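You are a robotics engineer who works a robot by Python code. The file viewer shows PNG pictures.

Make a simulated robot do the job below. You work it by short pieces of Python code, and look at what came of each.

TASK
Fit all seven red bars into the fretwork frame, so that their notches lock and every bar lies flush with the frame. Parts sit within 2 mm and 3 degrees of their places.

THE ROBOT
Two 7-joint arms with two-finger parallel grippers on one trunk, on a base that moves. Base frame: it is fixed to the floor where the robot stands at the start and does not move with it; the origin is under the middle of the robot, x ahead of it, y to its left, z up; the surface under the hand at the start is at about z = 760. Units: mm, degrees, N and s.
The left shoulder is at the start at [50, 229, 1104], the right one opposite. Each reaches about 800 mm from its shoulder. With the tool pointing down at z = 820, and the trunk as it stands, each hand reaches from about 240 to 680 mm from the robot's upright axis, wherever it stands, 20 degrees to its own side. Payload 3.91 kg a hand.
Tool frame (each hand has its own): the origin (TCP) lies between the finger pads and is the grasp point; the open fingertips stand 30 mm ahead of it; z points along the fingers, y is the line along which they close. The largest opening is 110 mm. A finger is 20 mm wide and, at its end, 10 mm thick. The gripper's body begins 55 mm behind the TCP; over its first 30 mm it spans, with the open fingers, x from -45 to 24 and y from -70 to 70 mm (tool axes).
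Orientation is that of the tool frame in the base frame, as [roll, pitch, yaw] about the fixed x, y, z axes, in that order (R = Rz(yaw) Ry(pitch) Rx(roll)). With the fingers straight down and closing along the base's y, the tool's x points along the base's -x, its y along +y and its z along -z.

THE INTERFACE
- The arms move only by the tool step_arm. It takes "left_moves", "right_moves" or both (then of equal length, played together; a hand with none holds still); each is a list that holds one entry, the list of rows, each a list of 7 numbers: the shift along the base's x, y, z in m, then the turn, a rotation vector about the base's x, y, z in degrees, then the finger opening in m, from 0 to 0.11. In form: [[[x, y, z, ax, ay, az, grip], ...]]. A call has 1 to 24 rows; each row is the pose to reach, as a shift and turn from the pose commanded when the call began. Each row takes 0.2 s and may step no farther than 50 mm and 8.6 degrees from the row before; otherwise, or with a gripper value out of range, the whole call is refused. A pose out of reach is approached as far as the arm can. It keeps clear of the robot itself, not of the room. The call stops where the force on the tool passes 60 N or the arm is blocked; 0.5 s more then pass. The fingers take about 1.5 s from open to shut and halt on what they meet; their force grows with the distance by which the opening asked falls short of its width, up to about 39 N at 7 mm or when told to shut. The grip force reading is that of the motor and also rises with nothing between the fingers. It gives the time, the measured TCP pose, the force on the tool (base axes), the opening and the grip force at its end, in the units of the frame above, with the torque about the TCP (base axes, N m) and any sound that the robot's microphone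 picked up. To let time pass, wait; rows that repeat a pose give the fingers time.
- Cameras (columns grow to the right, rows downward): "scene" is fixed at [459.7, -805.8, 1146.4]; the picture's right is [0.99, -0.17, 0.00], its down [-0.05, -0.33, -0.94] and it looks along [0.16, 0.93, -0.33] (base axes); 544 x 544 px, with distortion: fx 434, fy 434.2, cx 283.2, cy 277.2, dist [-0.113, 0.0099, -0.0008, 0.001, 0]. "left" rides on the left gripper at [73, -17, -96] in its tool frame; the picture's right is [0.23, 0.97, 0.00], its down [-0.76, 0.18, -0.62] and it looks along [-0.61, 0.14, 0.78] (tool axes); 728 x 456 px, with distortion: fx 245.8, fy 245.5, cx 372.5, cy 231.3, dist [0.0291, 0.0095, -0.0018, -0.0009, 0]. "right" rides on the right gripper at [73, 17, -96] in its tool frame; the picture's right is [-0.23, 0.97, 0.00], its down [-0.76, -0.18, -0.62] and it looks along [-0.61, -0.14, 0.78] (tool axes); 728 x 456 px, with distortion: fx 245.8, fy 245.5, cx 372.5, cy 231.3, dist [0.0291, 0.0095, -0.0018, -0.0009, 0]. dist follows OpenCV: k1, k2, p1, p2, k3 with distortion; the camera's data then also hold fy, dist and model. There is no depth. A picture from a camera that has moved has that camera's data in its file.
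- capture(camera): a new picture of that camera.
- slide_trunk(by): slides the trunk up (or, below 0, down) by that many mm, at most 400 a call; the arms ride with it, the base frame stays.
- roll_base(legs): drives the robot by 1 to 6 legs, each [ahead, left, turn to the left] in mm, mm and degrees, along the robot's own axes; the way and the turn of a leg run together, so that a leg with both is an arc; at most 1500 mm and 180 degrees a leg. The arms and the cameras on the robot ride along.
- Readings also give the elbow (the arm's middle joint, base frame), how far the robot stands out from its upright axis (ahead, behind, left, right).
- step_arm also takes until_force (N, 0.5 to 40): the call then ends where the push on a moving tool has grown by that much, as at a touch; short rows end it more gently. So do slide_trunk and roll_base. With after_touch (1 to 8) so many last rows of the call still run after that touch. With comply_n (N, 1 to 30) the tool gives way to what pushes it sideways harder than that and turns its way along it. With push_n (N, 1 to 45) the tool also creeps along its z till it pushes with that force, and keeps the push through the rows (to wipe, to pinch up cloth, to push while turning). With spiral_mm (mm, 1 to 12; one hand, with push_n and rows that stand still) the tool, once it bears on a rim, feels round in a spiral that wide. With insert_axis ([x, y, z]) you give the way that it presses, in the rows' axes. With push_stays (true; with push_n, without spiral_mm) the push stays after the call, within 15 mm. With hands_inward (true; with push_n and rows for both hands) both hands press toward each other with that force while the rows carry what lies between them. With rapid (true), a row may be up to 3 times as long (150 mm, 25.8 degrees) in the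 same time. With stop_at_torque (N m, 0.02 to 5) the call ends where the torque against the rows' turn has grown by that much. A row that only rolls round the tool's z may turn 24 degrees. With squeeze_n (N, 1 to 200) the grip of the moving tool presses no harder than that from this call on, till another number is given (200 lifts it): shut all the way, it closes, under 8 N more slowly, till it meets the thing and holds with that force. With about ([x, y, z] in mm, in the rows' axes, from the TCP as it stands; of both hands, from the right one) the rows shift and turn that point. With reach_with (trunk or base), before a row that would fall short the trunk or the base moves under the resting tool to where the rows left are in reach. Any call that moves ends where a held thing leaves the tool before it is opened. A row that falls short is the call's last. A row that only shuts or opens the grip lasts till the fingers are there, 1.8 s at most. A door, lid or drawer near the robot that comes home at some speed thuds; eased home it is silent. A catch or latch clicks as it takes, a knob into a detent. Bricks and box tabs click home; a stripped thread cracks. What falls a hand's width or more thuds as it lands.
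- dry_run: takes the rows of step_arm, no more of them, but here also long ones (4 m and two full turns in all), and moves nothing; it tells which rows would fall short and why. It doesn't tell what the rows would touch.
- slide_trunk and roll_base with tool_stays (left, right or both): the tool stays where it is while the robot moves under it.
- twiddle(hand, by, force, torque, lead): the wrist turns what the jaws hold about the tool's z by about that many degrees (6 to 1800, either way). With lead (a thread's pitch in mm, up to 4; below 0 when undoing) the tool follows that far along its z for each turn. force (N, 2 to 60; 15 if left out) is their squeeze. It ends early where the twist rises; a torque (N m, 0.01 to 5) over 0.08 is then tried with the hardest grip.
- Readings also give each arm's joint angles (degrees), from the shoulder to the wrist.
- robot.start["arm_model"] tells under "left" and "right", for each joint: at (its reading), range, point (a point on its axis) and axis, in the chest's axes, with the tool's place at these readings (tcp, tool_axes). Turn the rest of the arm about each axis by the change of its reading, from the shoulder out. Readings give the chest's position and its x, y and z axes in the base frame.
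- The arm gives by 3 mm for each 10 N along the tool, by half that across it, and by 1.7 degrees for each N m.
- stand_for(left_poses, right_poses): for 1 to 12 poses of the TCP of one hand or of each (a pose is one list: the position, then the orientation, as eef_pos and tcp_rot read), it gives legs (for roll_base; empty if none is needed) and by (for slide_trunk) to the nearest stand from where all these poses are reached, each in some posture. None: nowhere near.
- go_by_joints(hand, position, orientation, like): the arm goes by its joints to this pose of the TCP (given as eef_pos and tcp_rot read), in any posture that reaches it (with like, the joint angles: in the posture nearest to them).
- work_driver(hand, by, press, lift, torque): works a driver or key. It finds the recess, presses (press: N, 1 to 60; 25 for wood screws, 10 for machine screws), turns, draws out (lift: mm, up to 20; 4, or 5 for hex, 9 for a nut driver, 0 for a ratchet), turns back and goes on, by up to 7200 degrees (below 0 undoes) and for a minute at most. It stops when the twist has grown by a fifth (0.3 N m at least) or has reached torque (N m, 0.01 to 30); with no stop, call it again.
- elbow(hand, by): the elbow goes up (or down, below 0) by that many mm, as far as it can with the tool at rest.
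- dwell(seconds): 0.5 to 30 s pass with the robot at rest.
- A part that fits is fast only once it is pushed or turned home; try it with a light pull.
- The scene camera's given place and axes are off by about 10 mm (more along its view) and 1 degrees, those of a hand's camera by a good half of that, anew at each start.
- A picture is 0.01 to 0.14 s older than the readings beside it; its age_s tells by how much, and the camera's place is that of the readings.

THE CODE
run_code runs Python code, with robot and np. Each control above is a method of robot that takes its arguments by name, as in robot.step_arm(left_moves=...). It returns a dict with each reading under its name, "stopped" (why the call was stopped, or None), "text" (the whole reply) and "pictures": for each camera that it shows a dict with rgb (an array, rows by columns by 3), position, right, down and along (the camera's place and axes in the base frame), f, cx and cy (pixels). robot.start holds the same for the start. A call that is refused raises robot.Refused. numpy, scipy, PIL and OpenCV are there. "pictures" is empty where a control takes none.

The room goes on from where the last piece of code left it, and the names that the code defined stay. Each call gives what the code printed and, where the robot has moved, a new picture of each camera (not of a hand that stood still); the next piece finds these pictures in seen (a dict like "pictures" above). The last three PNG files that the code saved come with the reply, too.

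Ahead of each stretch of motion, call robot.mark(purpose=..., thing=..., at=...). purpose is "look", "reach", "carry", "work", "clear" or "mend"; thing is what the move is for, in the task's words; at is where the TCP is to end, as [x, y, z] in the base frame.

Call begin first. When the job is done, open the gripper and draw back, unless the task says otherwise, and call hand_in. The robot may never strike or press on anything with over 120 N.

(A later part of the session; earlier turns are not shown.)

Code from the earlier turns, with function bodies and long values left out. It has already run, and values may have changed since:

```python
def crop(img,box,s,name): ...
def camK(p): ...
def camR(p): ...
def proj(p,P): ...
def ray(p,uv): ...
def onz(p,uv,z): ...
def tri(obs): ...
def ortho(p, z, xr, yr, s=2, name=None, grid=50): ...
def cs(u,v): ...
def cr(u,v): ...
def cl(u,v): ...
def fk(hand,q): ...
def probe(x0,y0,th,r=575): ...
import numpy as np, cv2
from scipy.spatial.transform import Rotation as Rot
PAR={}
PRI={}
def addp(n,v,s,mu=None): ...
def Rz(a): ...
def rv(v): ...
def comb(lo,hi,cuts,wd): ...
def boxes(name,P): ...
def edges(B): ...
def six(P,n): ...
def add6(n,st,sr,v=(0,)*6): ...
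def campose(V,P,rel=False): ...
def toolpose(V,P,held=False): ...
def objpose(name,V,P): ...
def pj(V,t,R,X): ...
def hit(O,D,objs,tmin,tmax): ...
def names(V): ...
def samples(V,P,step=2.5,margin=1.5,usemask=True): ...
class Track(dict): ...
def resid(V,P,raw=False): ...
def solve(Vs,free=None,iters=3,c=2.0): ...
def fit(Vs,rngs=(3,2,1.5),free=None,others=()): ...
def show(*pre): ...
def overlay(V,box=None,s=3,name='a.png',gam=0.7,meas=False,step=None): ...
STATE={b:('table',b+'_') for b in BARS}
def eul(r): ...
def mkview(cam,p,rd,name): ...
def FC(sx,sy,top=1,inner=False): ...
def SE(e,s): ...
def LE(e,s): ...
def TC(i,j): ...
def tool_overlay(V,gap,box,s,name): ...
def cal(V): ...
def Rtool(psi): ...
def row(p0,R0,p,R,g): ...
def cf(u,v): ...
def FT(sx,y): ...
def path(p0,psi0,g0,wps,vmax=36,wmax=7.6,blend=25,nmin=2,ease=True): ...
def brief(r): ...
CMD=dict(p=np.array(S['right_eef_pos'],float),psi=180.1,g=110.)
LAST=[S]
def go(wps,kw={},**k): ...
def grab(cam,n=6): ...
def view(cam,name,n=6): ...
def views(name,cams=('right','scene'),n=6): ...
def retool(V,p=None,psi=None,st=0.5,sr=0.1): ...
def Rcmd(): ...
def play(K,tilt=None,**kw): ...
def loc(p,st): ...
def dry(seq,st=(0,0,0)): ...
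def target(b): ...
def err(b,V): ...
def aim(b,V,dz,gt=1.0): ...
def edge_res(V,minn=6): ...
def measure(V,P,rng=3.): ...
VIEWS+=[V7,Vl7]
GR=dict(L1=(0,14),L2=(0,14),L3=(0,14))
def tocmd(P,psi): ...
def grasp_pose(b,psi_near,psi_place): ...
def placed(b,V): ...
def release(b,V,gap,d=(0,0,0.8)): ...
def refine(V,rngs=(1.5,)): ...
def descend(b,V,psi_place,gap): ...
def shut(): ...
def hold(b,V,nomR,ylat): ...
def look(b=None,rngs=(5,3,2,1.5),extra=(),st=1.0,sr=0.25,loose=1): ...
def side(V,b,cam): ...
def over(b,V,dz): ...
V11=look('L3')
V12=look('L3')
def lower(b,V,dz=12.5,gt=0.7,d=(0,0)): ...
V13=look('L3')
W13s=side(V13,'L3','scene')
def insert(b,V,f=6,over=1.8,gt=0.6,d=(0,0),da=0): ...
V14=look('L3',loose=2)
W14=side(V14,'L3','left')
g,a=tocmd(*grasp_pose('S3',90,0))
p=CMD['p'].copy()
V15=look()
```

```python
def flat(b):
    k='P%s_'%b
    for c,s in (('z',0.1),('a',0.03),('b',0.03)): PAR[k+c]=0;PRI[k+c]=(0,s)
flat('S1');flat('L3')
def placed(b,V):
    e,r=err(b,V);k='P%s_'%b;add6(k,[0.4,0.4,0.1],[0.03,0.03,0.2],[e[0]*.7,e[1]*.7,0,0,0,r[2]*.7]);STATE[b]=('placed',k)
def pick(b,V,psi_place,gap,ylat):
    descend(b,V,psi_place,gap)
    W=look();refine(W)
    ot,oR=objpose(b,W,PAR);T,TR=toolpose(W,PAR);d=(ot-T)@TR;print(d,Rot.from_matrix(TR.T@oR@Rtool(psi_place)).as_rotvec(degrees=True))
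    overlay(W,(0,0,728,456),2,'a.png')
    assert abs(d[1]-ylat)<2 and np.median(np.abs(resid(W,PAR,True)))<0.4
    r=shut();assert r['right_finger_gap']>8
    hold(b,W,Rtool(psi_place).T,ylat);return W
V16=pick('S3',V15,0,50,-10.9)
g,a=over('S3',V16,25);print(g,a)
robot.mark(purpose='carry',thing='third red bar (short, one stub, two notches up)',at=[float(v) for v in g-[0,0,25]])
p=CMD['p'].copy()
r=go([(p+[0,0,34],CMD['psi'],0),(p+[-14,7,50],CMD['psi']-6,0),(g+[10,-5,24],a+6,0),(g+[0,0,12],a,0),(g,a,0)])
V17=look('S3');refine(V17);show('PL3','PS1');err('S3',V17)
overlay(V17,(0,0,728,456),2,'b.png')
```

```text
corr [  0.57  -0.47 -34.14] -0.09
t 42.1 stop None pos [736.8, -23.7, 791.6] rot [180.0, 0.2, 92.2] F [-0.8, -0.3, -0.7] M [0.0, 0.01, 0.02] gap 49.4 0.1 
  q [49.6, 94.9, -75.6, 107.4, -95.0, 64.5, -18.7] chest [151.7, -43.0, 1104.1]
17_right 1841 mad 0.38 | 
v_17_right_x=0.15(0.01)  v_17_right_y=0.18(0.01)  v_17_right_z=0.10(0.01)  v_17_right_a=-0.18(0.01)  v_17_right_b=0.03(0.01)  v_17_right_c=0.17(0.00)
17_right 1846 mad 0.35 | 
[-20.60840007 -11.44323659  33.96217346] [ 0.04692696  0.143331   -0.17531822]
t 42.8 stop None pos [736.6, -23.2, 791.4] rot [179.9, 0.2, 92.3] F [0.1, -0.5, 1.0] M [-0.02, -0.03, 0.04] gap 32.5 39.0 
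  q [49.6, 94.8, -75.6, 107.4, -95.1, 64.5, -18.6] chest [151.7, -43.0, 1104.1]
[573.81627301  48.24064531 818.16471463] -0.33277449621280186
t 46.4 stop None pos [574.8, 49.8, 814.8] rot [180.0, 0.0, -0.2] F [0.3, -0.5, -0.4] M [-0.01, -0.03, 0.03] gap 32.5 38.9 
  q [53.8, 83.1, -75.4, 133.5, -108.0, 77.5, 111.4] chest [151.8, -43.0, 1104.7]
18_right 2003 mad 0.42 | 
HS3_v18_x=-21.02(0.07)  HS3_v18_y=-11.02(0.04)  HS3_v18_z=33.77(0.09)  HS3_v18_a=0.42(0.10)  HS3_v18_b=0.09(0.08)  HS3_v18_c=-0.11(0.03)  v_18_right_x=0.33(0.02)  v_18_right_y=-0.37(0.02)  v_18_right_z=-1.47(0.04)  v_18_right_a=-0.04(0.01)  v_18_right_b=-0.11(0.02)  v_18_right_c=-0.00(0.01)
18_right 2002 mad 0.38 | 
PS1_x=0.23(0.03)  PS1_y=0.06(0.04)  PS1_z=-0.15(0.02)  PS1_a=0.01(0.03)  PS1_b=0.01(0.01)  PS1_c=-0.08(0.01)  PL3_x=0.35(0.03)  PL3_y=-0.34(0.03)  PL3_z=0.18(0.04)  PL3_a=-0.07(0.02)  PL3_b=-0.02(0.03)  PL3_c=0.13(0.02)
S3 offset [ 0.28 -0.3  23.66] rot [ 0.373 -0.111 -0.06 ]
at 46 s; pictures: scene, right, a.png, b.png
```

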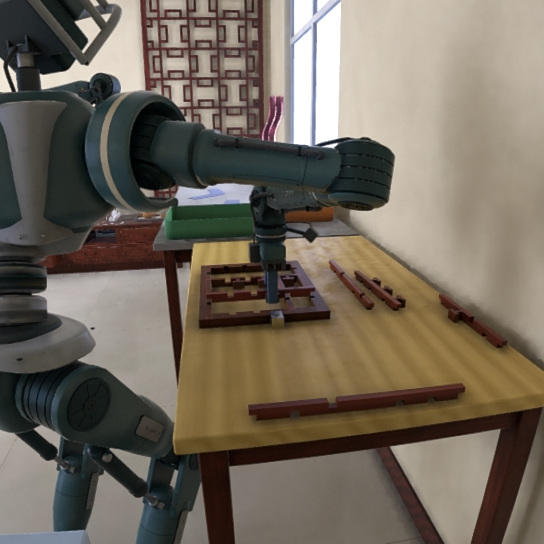

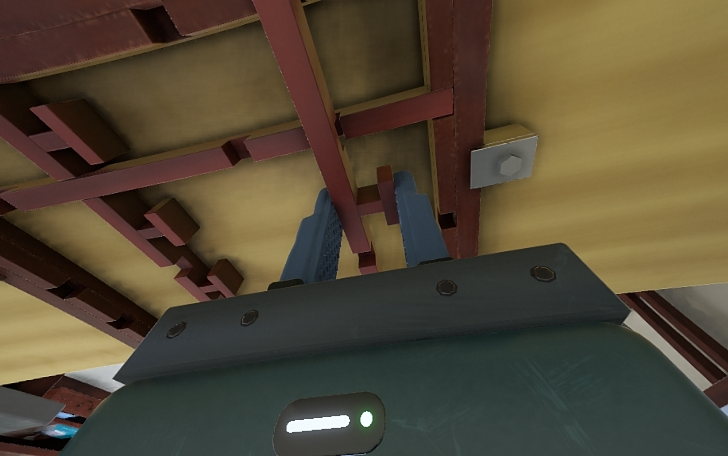

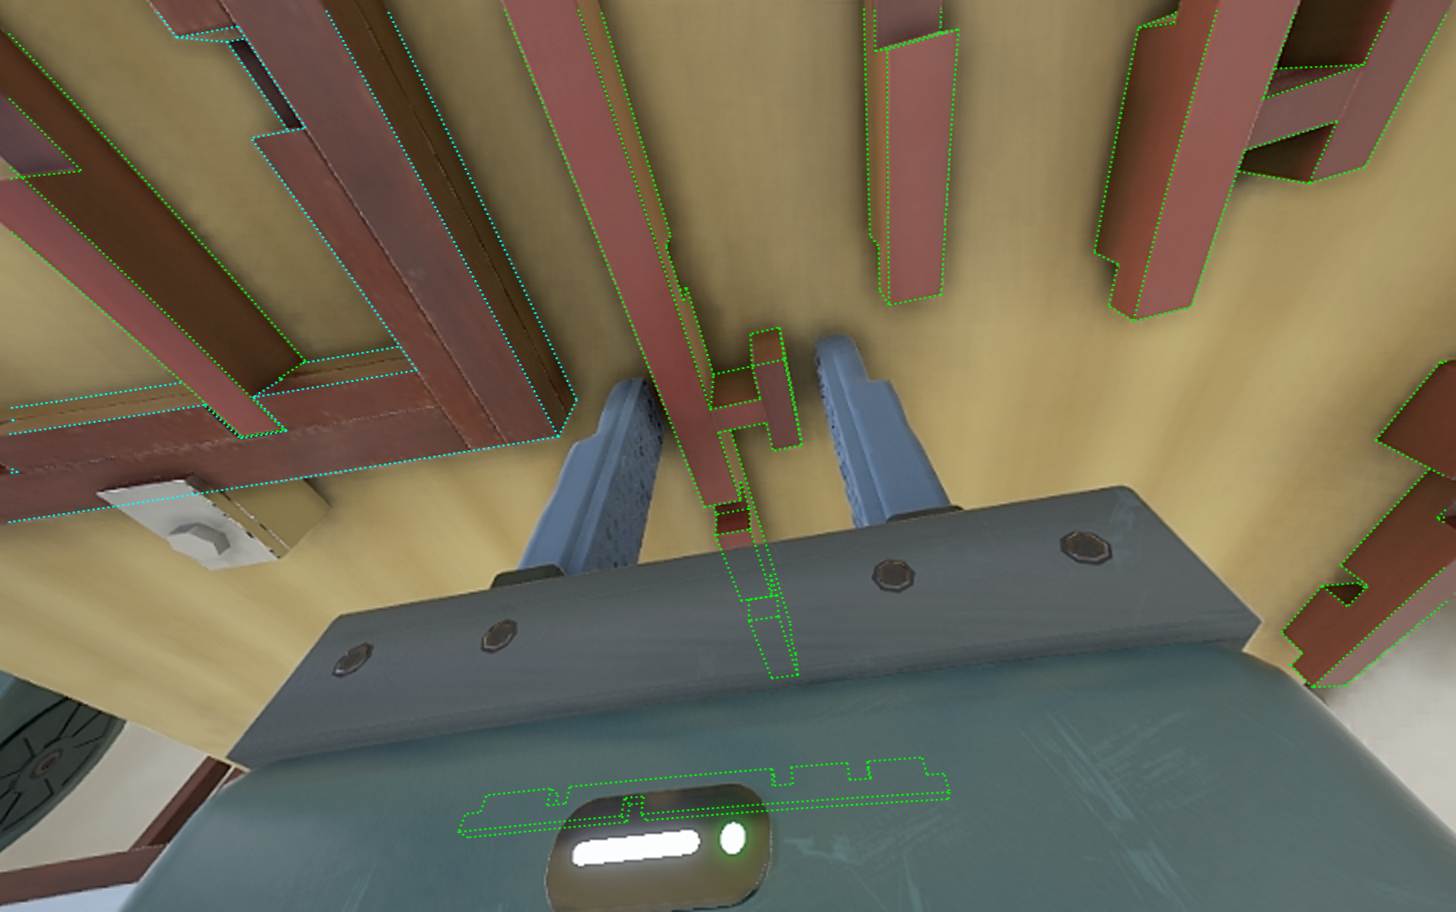

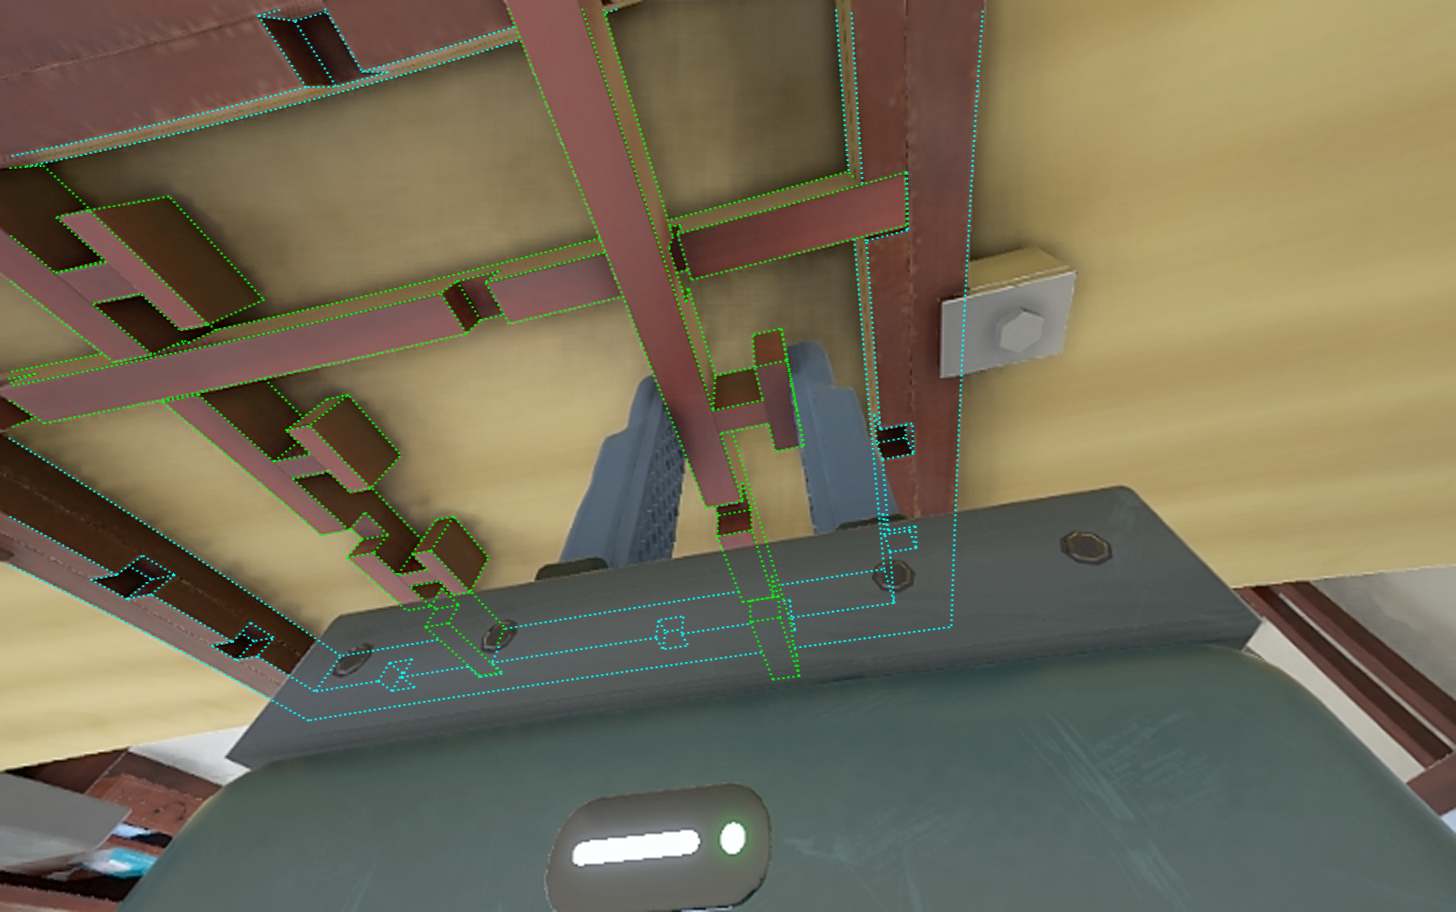

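```python
edge_res(V17,14)
W=side(V17,'S3','scene')
show('bias');show('F','h','dh','w','nw','s','a','fw','t','zt','X','Y')
```

```text
F [-134. -176.   20.] [ 134. -176.   20.] 80 sil 1.0 res -0.14 sd 0.44 sig 0.70 [484. 121.]
F [-134.  176.   20.] [134. 176.  20.] 58 sil 1.0 res 0.08 sd 0.09 sig 0.50 [ 69. 314.]
F [108. -90.  20.] [108. -48.  20.] 28 sil 0.0 res -0.27 sd 0.12 sig 0.40 [223.  23.]
F [108. -48.  20.] [118. -48.  20.] 14 sil 0.0 res 0.02 sd 0.15 sig 0.31 [171.  19.]
F [108. -35.  20.] [118. -35.  20.] 15 sil 0.0 res -0.39 sd 0.10 sig 0.34 [141.  26.]
F [108. -35.  20.] [108.  51.  20.] 61 sil 0.0 res -0.09 sd 0.27 sig 0.64 [78. 61.]
F [ 108. -150.    0.] [108. 150.   0.] 105 sil 1.0 res -0.37 sd 0.12 sig 1.35 [142.  51.]
F [-59. 150.  20.] [-23. 150.  20.] 17 sil 0.0 res -0.10 sd 0.07 sig 0.33 [ 95. 308.]
F [ -9. 150.  20.] [ 51. 150.  20.] 24 sil 0.0 res -0.19 sd 0.07 sig 0.38 [ 29. 271.]
F [  -9. -150.   20.] [  51. -150.   20.] 34 sil 0.0 res -0.24 sd 0.18 sig 0.45 [436. 163.]
F [  65. -150.   20.] [ 108. -150.   20.] 34 sil 0.0 res -0.20 sd 0.16 sig 0.46 [428.  45.]
F [-108.  150.    0.] [108. 150.   0.] 72 sil 1.0 res -0.26 sd 0.11 sig 1.18 [ 81. 268.]
F [-108. -150.    0.] [ 108. -150.    0.] 66 sil 1.0 res -0.23 sd 0.15 sig 1.18 [426. 103.]
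S1 [-9. -6. 20.] [17. -6. 20.] 15 sil 0.0 res -0.30 sd 0.14 sig 0.33 [160. 252.]
S1 [-9.  6. 20.] [51.  6. 20.] 41 sil 1.0 res 0.10 sd 0.11 sig 0.44 [121. 234.]
S1 [65.  6. 20.] [118.   6.  20.] 26 sil 0.9 res 0.31 sd 0.28 sig 0.42 [ 30. 159.]
S1 [-37.  -6.   0.] [17. -6.  0.] 15 sil 1.0 res 0.24 sd 0.28 sig 0.78 [197. 256.]
S1 [25. -6. 20.] [51. -6. 20.] 19 sil 0.0 res -0.31 sd 0.11 sig 0.36 [117. 214.]
S1 [  7. -28.  20.] [ 35. -28.  20.] 17 sil 0.0 res 0.08 sd 0.13 sig 0.35 [170. 228.]
S1 [  7. -28.   0.] [ 35. -28.   0.] 15 sil 1.0 res -0.06 sd 0.05 sig 0.73 [187. 212.]
S1 [ 69. -28.  20.] [ 97. -28.  20.] 32 sil 0.0 res 0.19 sd 0.20 sig 0.44 [ 74. 133.]
S1 [ 69. -28.   0.] [ 97. -28.   0.] 24 sil 1.0 res -0.04 sd 0.13 sig 1.61 [109. 126.]
S1 [ 97. -28.   0.] [ 97. -28.  20.] 14 sil 1.0 res 0.48 sd 0.47 sig 0.53 [ 65. 101.]
S3 [-9.  6. 20.] [118.   6.  20.] 86 sil 0.8 res 0.23 sd 0.35 sig 0.66 [295. 108.]
S3 [-107.   -6.    0.] [17. -6.  0.] 15 sil 1.0 res -0.09 sd 0.31 sig 0.65 [373. 240.]
S3 [65. -6.  0.] [107.  -6.   0.] 47 sil 0.9 res 0.06 sd 0.16 sig 0.60 [319.  61.]
S3 [25. -6. 20.] [118.  -6.  20.] 81 sil 0.0 res -0.43 sd 0.63 sig 0.72 [322. 101.]
L3 [  -6. -160.   20.] [  -6. -103.   20.] 36 sil 0.9 res 0.21 sd 0.29 sig 0.52 [389. 129.]
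L3 [ -6. -89.  20.] [ -6. -49.  20.] 23 sil 1.0 res 0.34 sd 0.34 sig 0.44 [283. 154.]
L3 [ -6. -35.  20.] [ -6. 101.  20.] 79 sil 0.8 res 0.37 sd 0.42 sig 0.64 [130. 189.]
L3 [   6. -160.   20.] [   6. -103.   20.] 38 sil 0.0 res -0.14 sd 0.29 sig 0.49 [385. 104.]
L3 [  6. -89.  20.] [  6. -49.  20.] 22 sil 0.0 res -0.29 sd 0.14 sig 0.44 [275. 132.]
L3 [  6. -35.  20.] [  6. 101.  20.] 74 sil 0.0 res -0.49 sd 0.62 sig 0.84 [122. 168.]
L3 [   6. -149.    0.] [ 6. 51.  0.] 115 sil 1.0 res -0.32 sd 0.11 sig 1.79 [260. 128.]
L3 [ 6. 65.  0.] [  6. 149.   0.] 19 sil 1.0 res -0.30 sd 0.15 sig 1.41 [ 26. 181.]
18_scene 61 mad 0.18 | 
scene pred [ 0.28 -0.3  23.66  0.37 -0.11 -0.06]
XS3scene18_x=0.33(0.20)  XS3scene18_y=-0.20(0.60)  XS3scene18_z=23.64(0.24)  XS3scene18_a=0.36(0.30)  XS3scene18_b=-0.19(0.14)  XS3scene18_c=0.02(0.27)
bias_scene=0.18(0.02)  bias_left=0.36(0.03)  bias_right=0.16(0.01)
h=19.60(0.02)  dh=-0.03(0.02)  w=11.77(0.01)  nw=13.23(0.02)  sw=13.07(0.02)  ax=107.96(0.02)  ay=150.08(0.02)  sd=10.53(0.02)  fw=25.60(0.01)  ten=9.81(0.03)  sh=0.59(0.02)  X1=-65.96(0.02)  X2=-15.99(0.02)  X3=57.97(0.02)  Y1=-96.04(0.02)  Y2=-41.96(0.02)  Y3=58.00(0.03)  Y4=107.98(0.02)  tt=8.29(0.01)  ts=7.76(0.02)  zt=758.41(0.28)  Fx=552.61(0.47)  Fy=156.03(0.27)  Fa=-0.01(0.06)  st1_x=-0.76(0.53)  st1_y=0.72(0.45)  st1_z=-0.79(0.35)  st1_a=-0.03(0.05)  st1_b=0.00(0.05)  st1_c=0.09(0.06)  XL3scene12_x=129.38(0.30)  XL3scene12_y=-107.90(0.61)  XL3scene12_z=53.69(0.23)  XL3scene12_a=0.16(0.23)  XL3scene12_b=0.20(0.23)  XL3scene12_c=-89.77(0.21)  XL3left13_x=-1.04(0.51)  XL3left13_y=1.20(0.16)  XL3left13_z=26.10(0.28)  XL3left13_a=0.12(0.22)  XL3left13_b=0.20(0.29)  XL3left13_c=-0.07(0.25)  XL3left14_x=-0.08(0.49)  XL3left14_y=-0.19(0.33)  XL3left14_z=12.22(0.29)  XL3left14_a=-0.51(0.22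)  XL3left14_b=0.34(0.29)  XL3left14_c=0.24(0.25)  XL3scene14_x=0.54(0.50)  XL3scene14_y=-0.52(0.91)  XL3scene14_z=12.23(0.29)  XL3scene14_a=-0.38(0.18)  XL3scene14_b=0.38(0.30)  XL3scene14_c=0.20(0.21)  XL3left15_x=-0.57(0.54)  XL3left15_y=-0.01(0.28)  XL3left15_z=0.40(0.29)  XL3left15_a=-0.06(0.23)  XL3left15_b=-0.21(0.29)  XL3left15_c=0.10(0.25)  XS3scene18_x=0.33(0.20)  XS3scene18_y=-0.20(0.60)  XS3scene18_z=23.64(0.24)  XS3scene18_a=0.36(0.30)  XS3scene18_b=-0.19(0.14)  XS3scene18_c=0.02(0.27)
at 46 s; pictures: none, as the robot has not moved
```

```python
def seat(b,V,d=(0,0),da=0,left=False):
    r=lower(b,V,d=d)
    if r['stopped']: return None
    V=look(b);e,rot=err(b,V)
    assert np.abs(e[:2]).max()<1.2 and np.abs(rot).max()<0.9 and e[2]>10.5
    r=insert(b,V,d=d,da=da)
    V=look(b,loose=2);err(b,V)
    overlay(V,(0,0,728,300),2,'a.png');crop(grab('left')['rgb'],(0,0,260,200),4,'b.png');crop(grab('scene')['rgb'],(190,230,350,340),7,'c.png')
    return V
V19=seat('S3',V17,d=(0.25,-0.12))
```

```text
t 47.6 stop None pos [575.2, 50.9, 805.3] rot [180.0, 0.1, -0.1] F [-0.7, -0.8, -0.9] M [-0.02, 0.01, 0.0] gap 32.5 38.8 
  q [52.7, 82.3, -76.0, 132.6, -109.4, 76.5, 111.5] chest [151.8, -43.0, 1104.7]
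19_right 1990 mad 0.38 | 
HS3_v19_x=-20.72(0.07)  HS3_v19_y=-10.92(0.04)  HS3_v19_z=33.72(0.09)  HS3_v19_a=0.39(0.10)  HS3_v19_b=0.21(0.08)  HS3_v19_c=-0.11(0.03)  v_19_right_x=0.49(0.02)  v_19_right_y=0.40(0.02)  v_19_right_z=0.05(0.03)  v_19_right_a=0.26(0.01)  v_19_right_b=-0.10(0.02)  v_19_right_c=0.12(0.01)
S3 offset [ 0.45  0.71 14.2 ] rot [ 0.361 -0.231  0.054]
t 49.8 stop stopped in row 7 (right hand): the force on the tool changed by as much as was asked; the commanded pose now lies on the row's line, as far along as the tool got pos [572.9, 50.2, 790.3] rot [179.4, 0.0, -0.1] F [0.2, -0.3, -0.3] M [-0.01, -0.05, -0.02] gap 32.5 39.1 
  q [51.1, 81.2, -77.0, 131.3, -111.3, 75.3, 111.7] chest [151.7, -43.0, 1104.7]
clock: 49.8
left_eef_pos: [209.9, 369.5, 1054.3]
left_tcp_rot: [179.9, 0.0, -120.5]
left_contact_force: [0.0, 0.3, 0.9]
left_wrist_torque: [-0.04, 0.02, -0.02]
left_finger_gap: 109.9
left_gripper_force: 0.0
left_joint angles: [110.9, 44.4, -87.9, 113.2, -69.6, 99.2, -109.2]
left_elbow: [-82.0, 408.8, 1189.4]
right_eef_pos: [572.9, 50.2, 790.3]
right_tcp_rot: [179.4, 0.0, -0.1]
right_contact_force: [0.2, -0.3, -0.3]
right_wrist_torque: [-0.01, -0.05, -0.02]
right_finger_gap: 32.5
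right_gripper_force: 39.1
right_joint angles: [51.1, 81.2, -77.0, 131.3, -111.3, 75.3, 111.7]
right_elbow: [663.6, -223.5, 1064.7]
right joints allow a turn about the tool's z of: [60.0, -280.0]
trunk travel left (down, up): [-325.0, 178.0]
robot x, y, heading: [153.9, -46.9, 59.6]
stands out: [430.0, 295.0, 491.0, 596.0]
chest position: [151.7, -43.0, 1104.7]
chest axes: [[0.5081, 0.8613, 0.0], [-0.8613, 0.5081, 0.0], [0.0, 0.0, 1.0]]
stopped in row 7 (right hand): the force on the tool changed by as much as was asked; the commanded pose now lies on the row's line, as far along as the tool got
[]
20_right 1872 mad 0.44 | 
HS3_v20_x=-20.80(0.11)  HS3_v20_y=-10.94(0.05)  HS3_v20_z=33.77(0.13)  HS3_v20_a=0.35(0.14)  HS3_v20_b=0.08(0.10)  HS3_v20_c=-0.15(0.04)  v_20_right_x=0.34(0.01)  v_20_right_y=0.09(0.02)  v_20_right_z=0.95(0.03)  v_20_right_a=-0.00(0.01)  v_20_right_b=-0.10(0.02)  v_20_right_c=0.19(0.01)
S3 offset [ 0.01 -0.61  0.02] rot [-0.165  0.039  0.117]
at 50 s; pictures: scene, right, a.png, b.png, c.png
```

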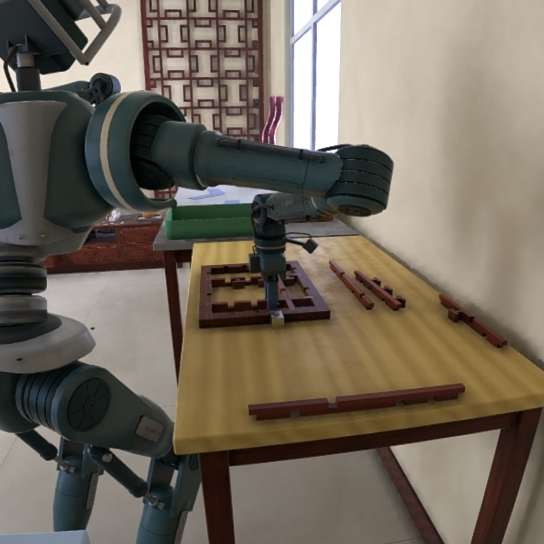

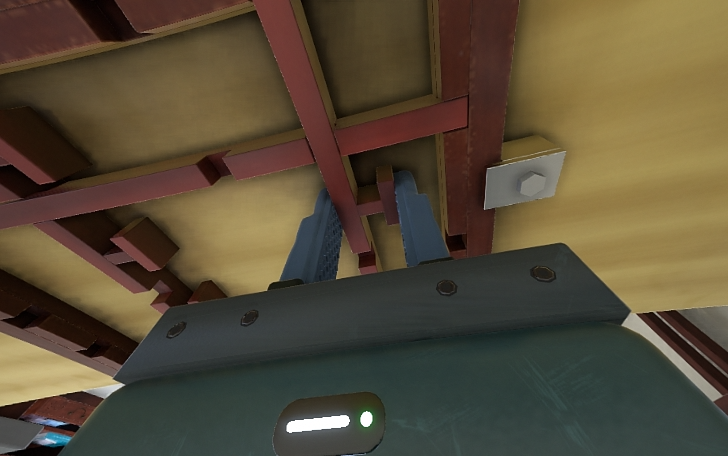

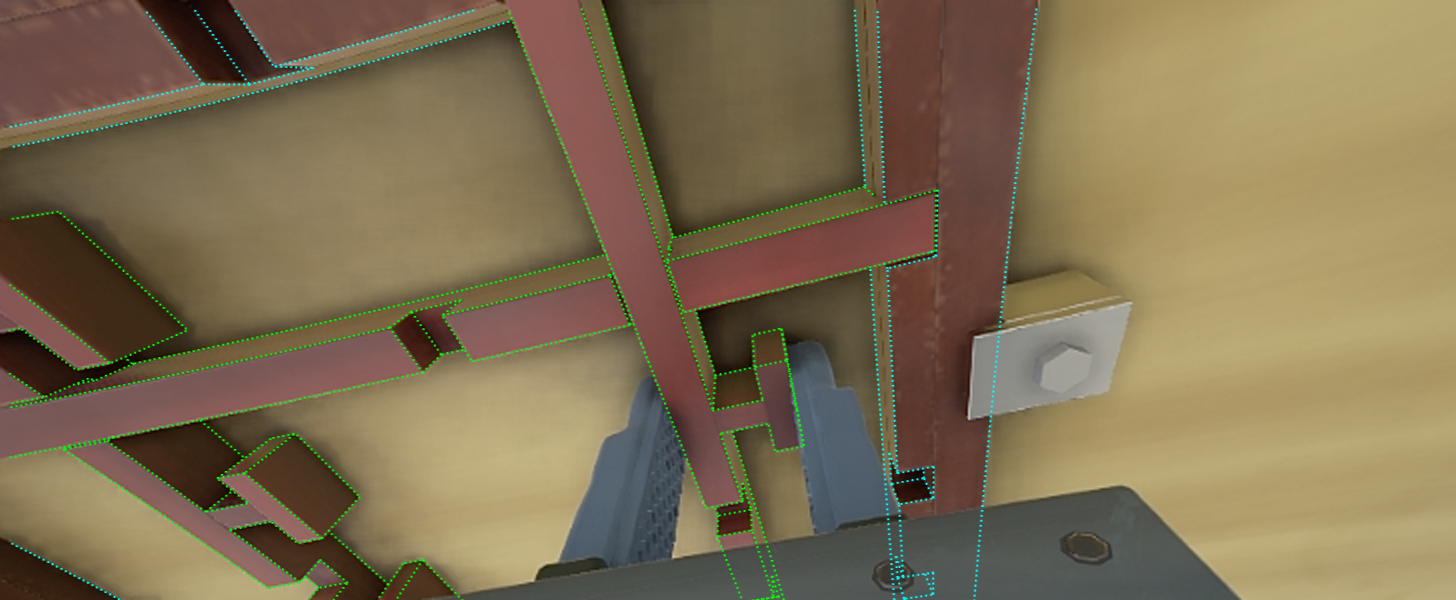

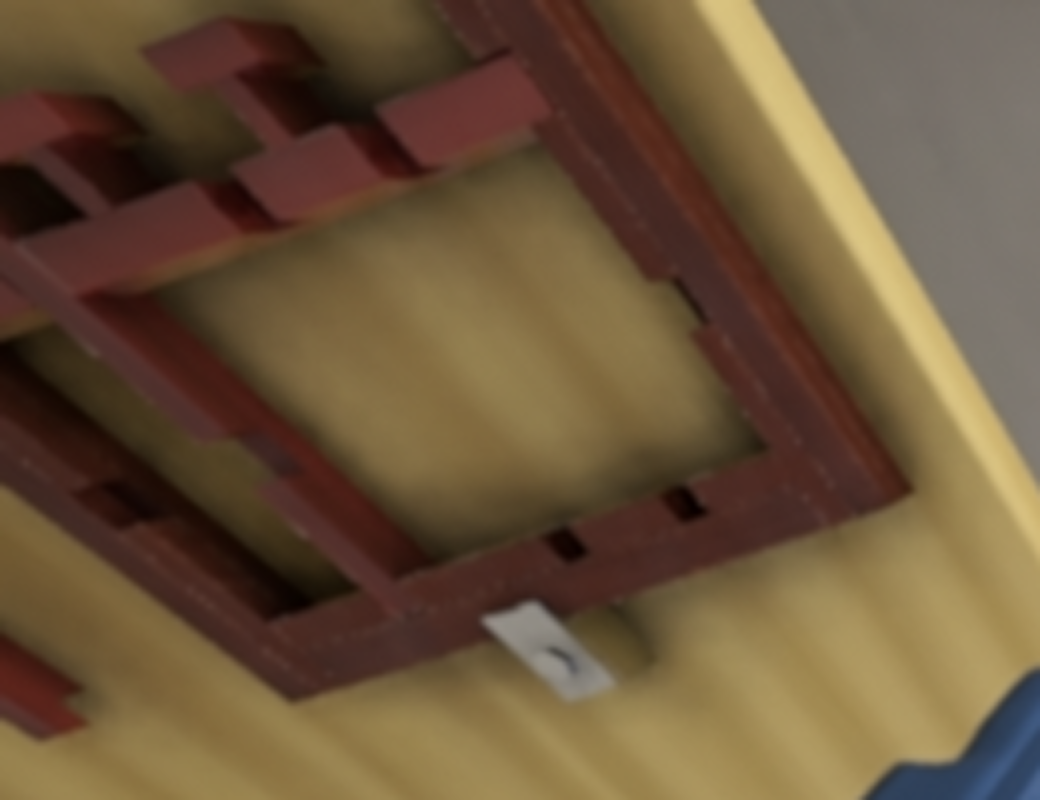

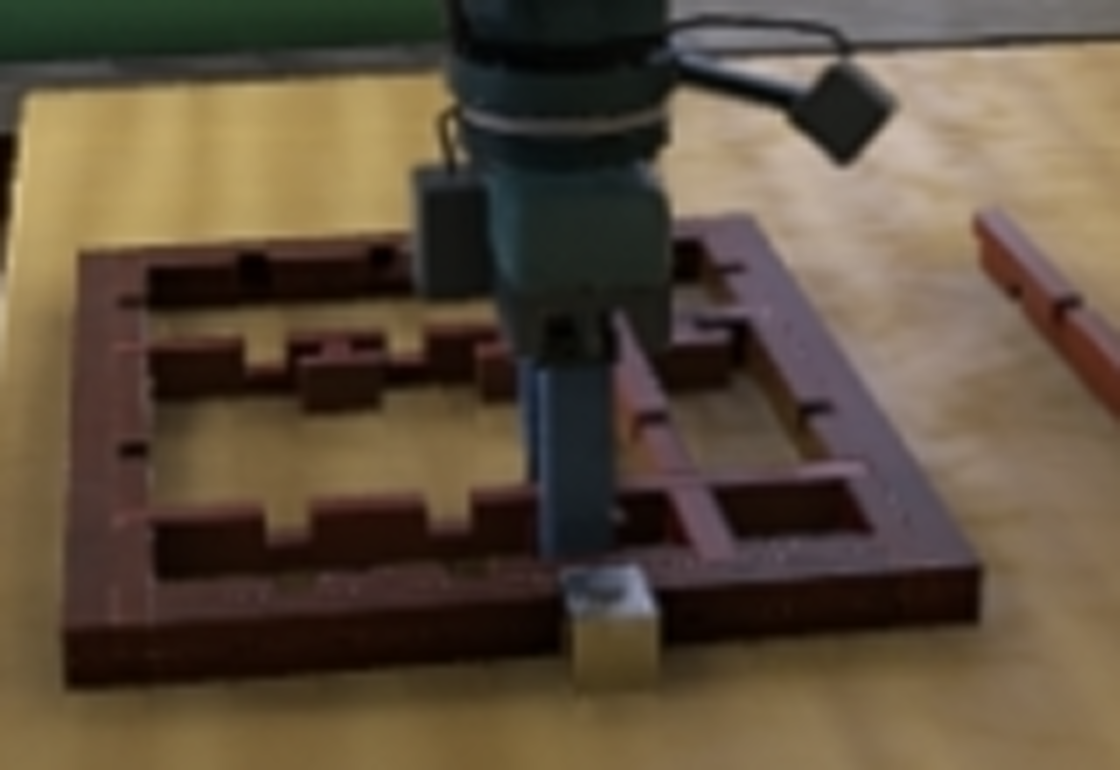

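```python
release('S3',V19,42,(0,0.5,0));PAR['PS3_y']=-0.2
g,a=tocmd(*grasp_pose('L2',-90,90));print(g,a)
robot.mark(purpose='reach',thing='fourth red bar (long, two notches down)',at=[float(v) for v in g])
p=CMD['p'].copy()
r=go([(p+[0,0,34],CMD['psi'],42),(p+[12,6,56],CMD['psi']-4,40),(g+[-18,-8,54],a+6,24),(g+[0,0,34],a,24)],dict(tilt=(0,0)))
V20=look();refine(V20);show('L2_','PL3','PS')
overlay(V20,(0,0,728,456),2,'a.png')
```

```text
S3 offset [ 0.01 -0.61  0.02] rot [-0.165  0.039  0.117]
t 50.4 stop None pos [572.9, 50.3, 790.3] rot [179.4, 0.0, -0.1] F [0.6, 0.0, -0.4] M [-0.02, -0.01, 0.0] gap 41.8 0.1 
  q [51.1, 81.2, -77.0, 131.3, -111.3, 75.3, 111.8] chest [151.7, -43.0, 1104.7]
[782.35110473 145.51987591 793.19542368] -89.81329380077797
t 53.8 stop None pos [782.1, 146.1, 827.5] rot [179.9, 0.0, -89.3] F [0.1, 0.1, -0.3] M [0.01, -0.05, -0.01] gap 24.0 0.1 
  q [63.1, 64.0, -67.7, 80.0, -100.8, 86.0, 162.9] chest [151.7, -42.9, 1104.3]
21_right 1764 mad 0.34 | 
v_21_right_x=-1.37(0.03)  v_21_right_y=-0.08(0.02)  v_21_right_z=1.48(0.03)  v_21_right_a=-0.10(0.01)  v_21_right_b=0.09(0.01)  v_21_right_c=0.38(0.01)
21_right 1764 mad 0.32 | 
L2_x=781.47(0.48)  L2_y=160.62(0.41)  L2_a=180.54(0.06)  PS1_x=0.22(0.03)  PS1_y=0.01(0.04)  PS1_z=-0.12(0.02)  PS1_a=0.00(0.03)  PS1_b=0.00(0.01)  PS1_c=-0.09(0.01)  PL3_x=0.34(0.03)  PL3_y=-0.34(0.02)  PL3_z=0.22(0.03)  PL3_a=-0.07(0.02)  PL3_b=-0.04(0.03)  PL3_c=0.15(0.01)  PS3_x=0.01(-1.00)  PS3_y=-0.20(-1.00)  PS3_z=0.00(-1.00)  PS3_a=0.00(-1.00)  PS3_b=0.00(-1.00)  PS3_c=0.08(-1.00)
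at 54 s; pictures: scene, right, a.png
```

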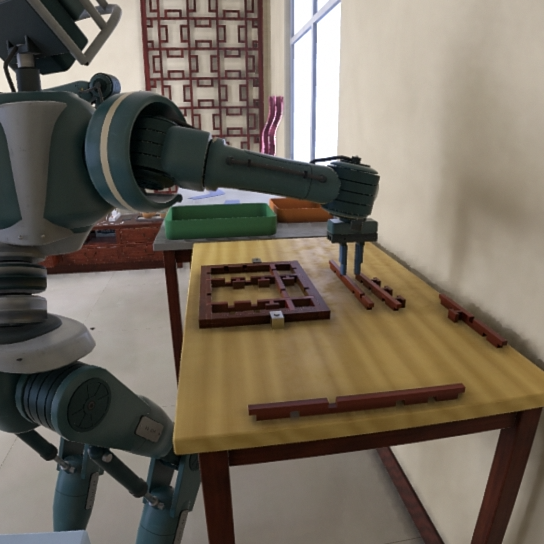

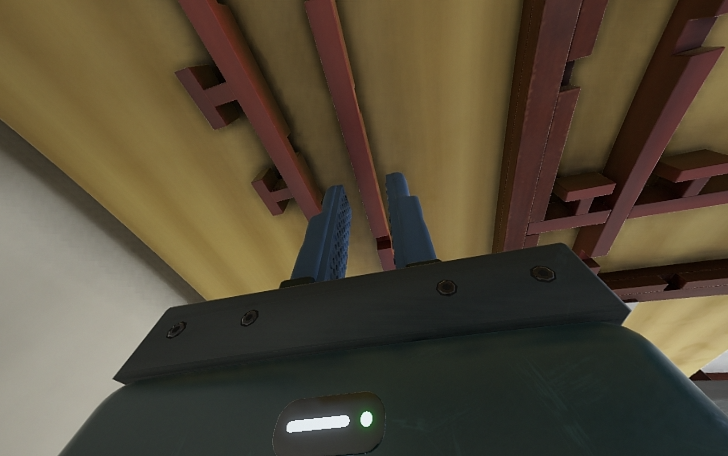

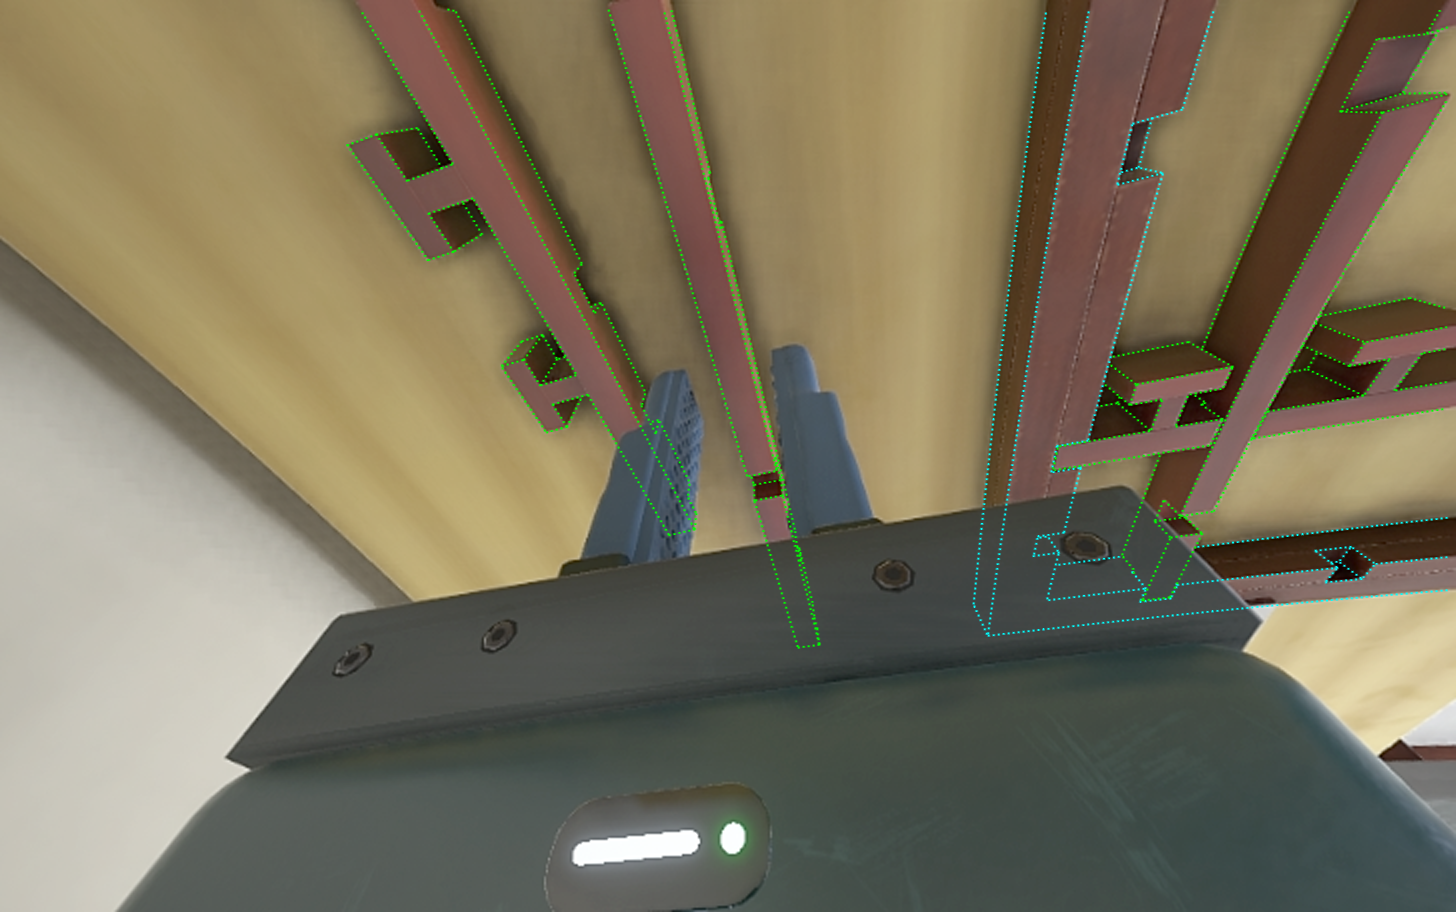

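```python
PAR['PS3_y']=-0.5
V21=pick('L2',V20,90,24,0.)
g,a=over('L2',V21,26);print(g,a)
robot.mark(purpose='carry',thing='fourth red bar (long, two notches down)',at=[float(v) for v in g-[0,0,26]])
p=CMD['p'].copy()
r=go([(p+[0,0,34],CMD['psi'],0),(p+[-16,1,52],CMD['psi']+6,0),((635,158,848),0,0)])
V22=look('L2');W22=side(V22,'L2','scene')
r=go([(g+[12,-1,24],a-6,0),(g+[0,0,14],a,0),(g,a,0)])
V23=look('L2');VIEWS.append(V22);refine(V23);show('PS','PL');err('L2',V23);W23=side(V23,'L2','left')
overlay(V23,(0,0,728,456),2,'a.png');overlay(W23,(0,0,260,200),4,'b.png');overlay(V22,(0,0,728,456),2,'c.png')
```

```text
corr [  1.35   0.08 -35.54] -0.39
t 55.0 stop None pos [783.1, 147.4, 790.0] rot [179.8, 0.0, -90.0] F [-0.5, -0.9, 0.3] M [0.0, 0.0, -0.02] gap 24.0 0.2 
  q [59.6, 62.4, -68.6, 77.0, -101.8, 81.3, 162.4] chest [151.8, -43.0, 1104.3]
22_right 1587 mad 0.37 | 
v_22_right_x=-0.76(0.02)  v_22_right_y=-0.85(0.01)  v_22_right_z=0.20(0.02)  v_22_right_a=-0.05(0.01)  v_22_right_b=0.24(0.01)  v_22_right_c=0.12(0.01)
22_right 1587 mad 0.36 | 
[-14.74764439   0.43490393  32.76850643] [ 0.24637155 -0.07858683 -0.509312  ]
t 55.8 stop None pos [783.1, 147.4, 790.0] rot [179.8, 0.0, -90.0] F [-0.6, 0.2, -0.4] M [0.0, -0.03, 0.0] gap 11.0 39.1 
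  q [59.6, 62.4, -68.6, 77.0, -101.8, 81.3, 162.4] chest [151.7, -43.0, 1104.2]
[487.59284545 170.18951537 817.82355493] 89.64429055724871
t 59.3 stop None pos [635.4, 160.3, 847.1] rot [-179.9, 0.3, 0.1] F [-0.2, -0.3, -0.4] M [0.0, -0.07, 0.01] gap 11.0 38.9 
  q [63.9, 65.1, -71.0, 109.4, -101.6, 88.8, 101.9] chest [153.5, -42.9, 1105.1]
23_right 1920 mad 0.36 | 
HL2_v23_x=-14.66(0.17)  HL2_v23_y=0.03(0.07)  HL2_v23_z=32.50(0.14)  HL2_v23_a=-0.00(0.12)  HL2_v23_b=0.08(0.09)  HL2_v23_c=-0.06(0.05)  v_23_right_x=-0.12(0.03)  v_23_right_y=0.19(0.03)  v_23_right_z=0.15(0.02)  v_23_right_a=0.09(0.01)  v_23_right_b=0.15(0.02)  v_23_right_c=0.15(0.01)
23_scene 56 mad 0.31 | 
scene pred [132.55   2.93  56.63  -0.02   0.11 -89.69]
XL2scene23_x=132.74(0.24)  XL2scene23_y=2.69(0.67)  XL2scene23_z=56.57(0.22)  XL2scene23_a=-0.10(0.23)  XL2scene23_b=0.16(0.23)  XL2scene23_c=-89.66(0.26)
t 62.8 stop None pos [487.6, 171.7, 816.3] rot [179.9, 0.0, 89.8] F [-0.4, 0.8, 0.6] M [0.03, 0.01, -0.01] gap 11.0 38.8 
  q [63.9, 51.0, -80.7, 123.4, -109.8, 89.6, 40.8] chest [153.4, -42.9, 1104.9]
24_right 1761 mad 0.33 | 
HL2_v24_x=-14.67(0.14)  HL2_v24_y=-0.01(0.06)  HL2_v24_z=32.74(0.14)  HL2_v24_a=0.36(0.11)  HL2_v24_b=-0.07(0.09)  HL2_v24_c=-0.05(0.05)  v_24_right_x=0.42(0.02)  v_24_right_y=0.82(0.02)  v_24_right_z=0.23(0.03)  v_24_right_a=0.10(0.02)  v_24_right_b=-0.11(0.02)  v_24_right_c=0.06(0.01)
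24_right 1761 mad 0.26 | 
PS1_x=0.24(0.02)  PS1_y=-0.00(0.03)  PS1_z=-0.08(0.02)  PS1_a=-0.02(0.02)  PS1_b=0.02(0.01)  PS1_c=-0.13(0.01)  PL3_x=0.20(0.02)  PL3_y=-0.27(0.02)  PL3_z=0.07(0.02)  PL3_a=-0.02(0.01)  PL3_b=-0.05(0.03)  PL3_c=0.10(0.01)  PS3_x=-0.18(0.08)  PS3_y=-0.29(0.06)  PS3_z=-0.16(0.07)  PS3_a=0.00(0.03)  PS3_b=0.03(0.03)  PS3_c=-0.02(0.04)
L2 offset [ 0.36  0.96 26.41] rot [ 0.004  0.288 -0.141]
24_left 363 mad 0.27 | 
24_left 193 mad 0.21 | 
left pred [ 0.36  0.96 26.41  0.    0.29 -0.14]
XL2left24_x=0.04(0.33)  XL2left24_y=0.96(0.15)  XL2left24_z=26.42(0.28)  XL2left24_a=0.04(0.23)  XL2left24_b=0.12(0.28)  XL2left24_c=-0.06(0.21)
at 63 s; pictures: scene, right, a.png, b.png, c.png
```

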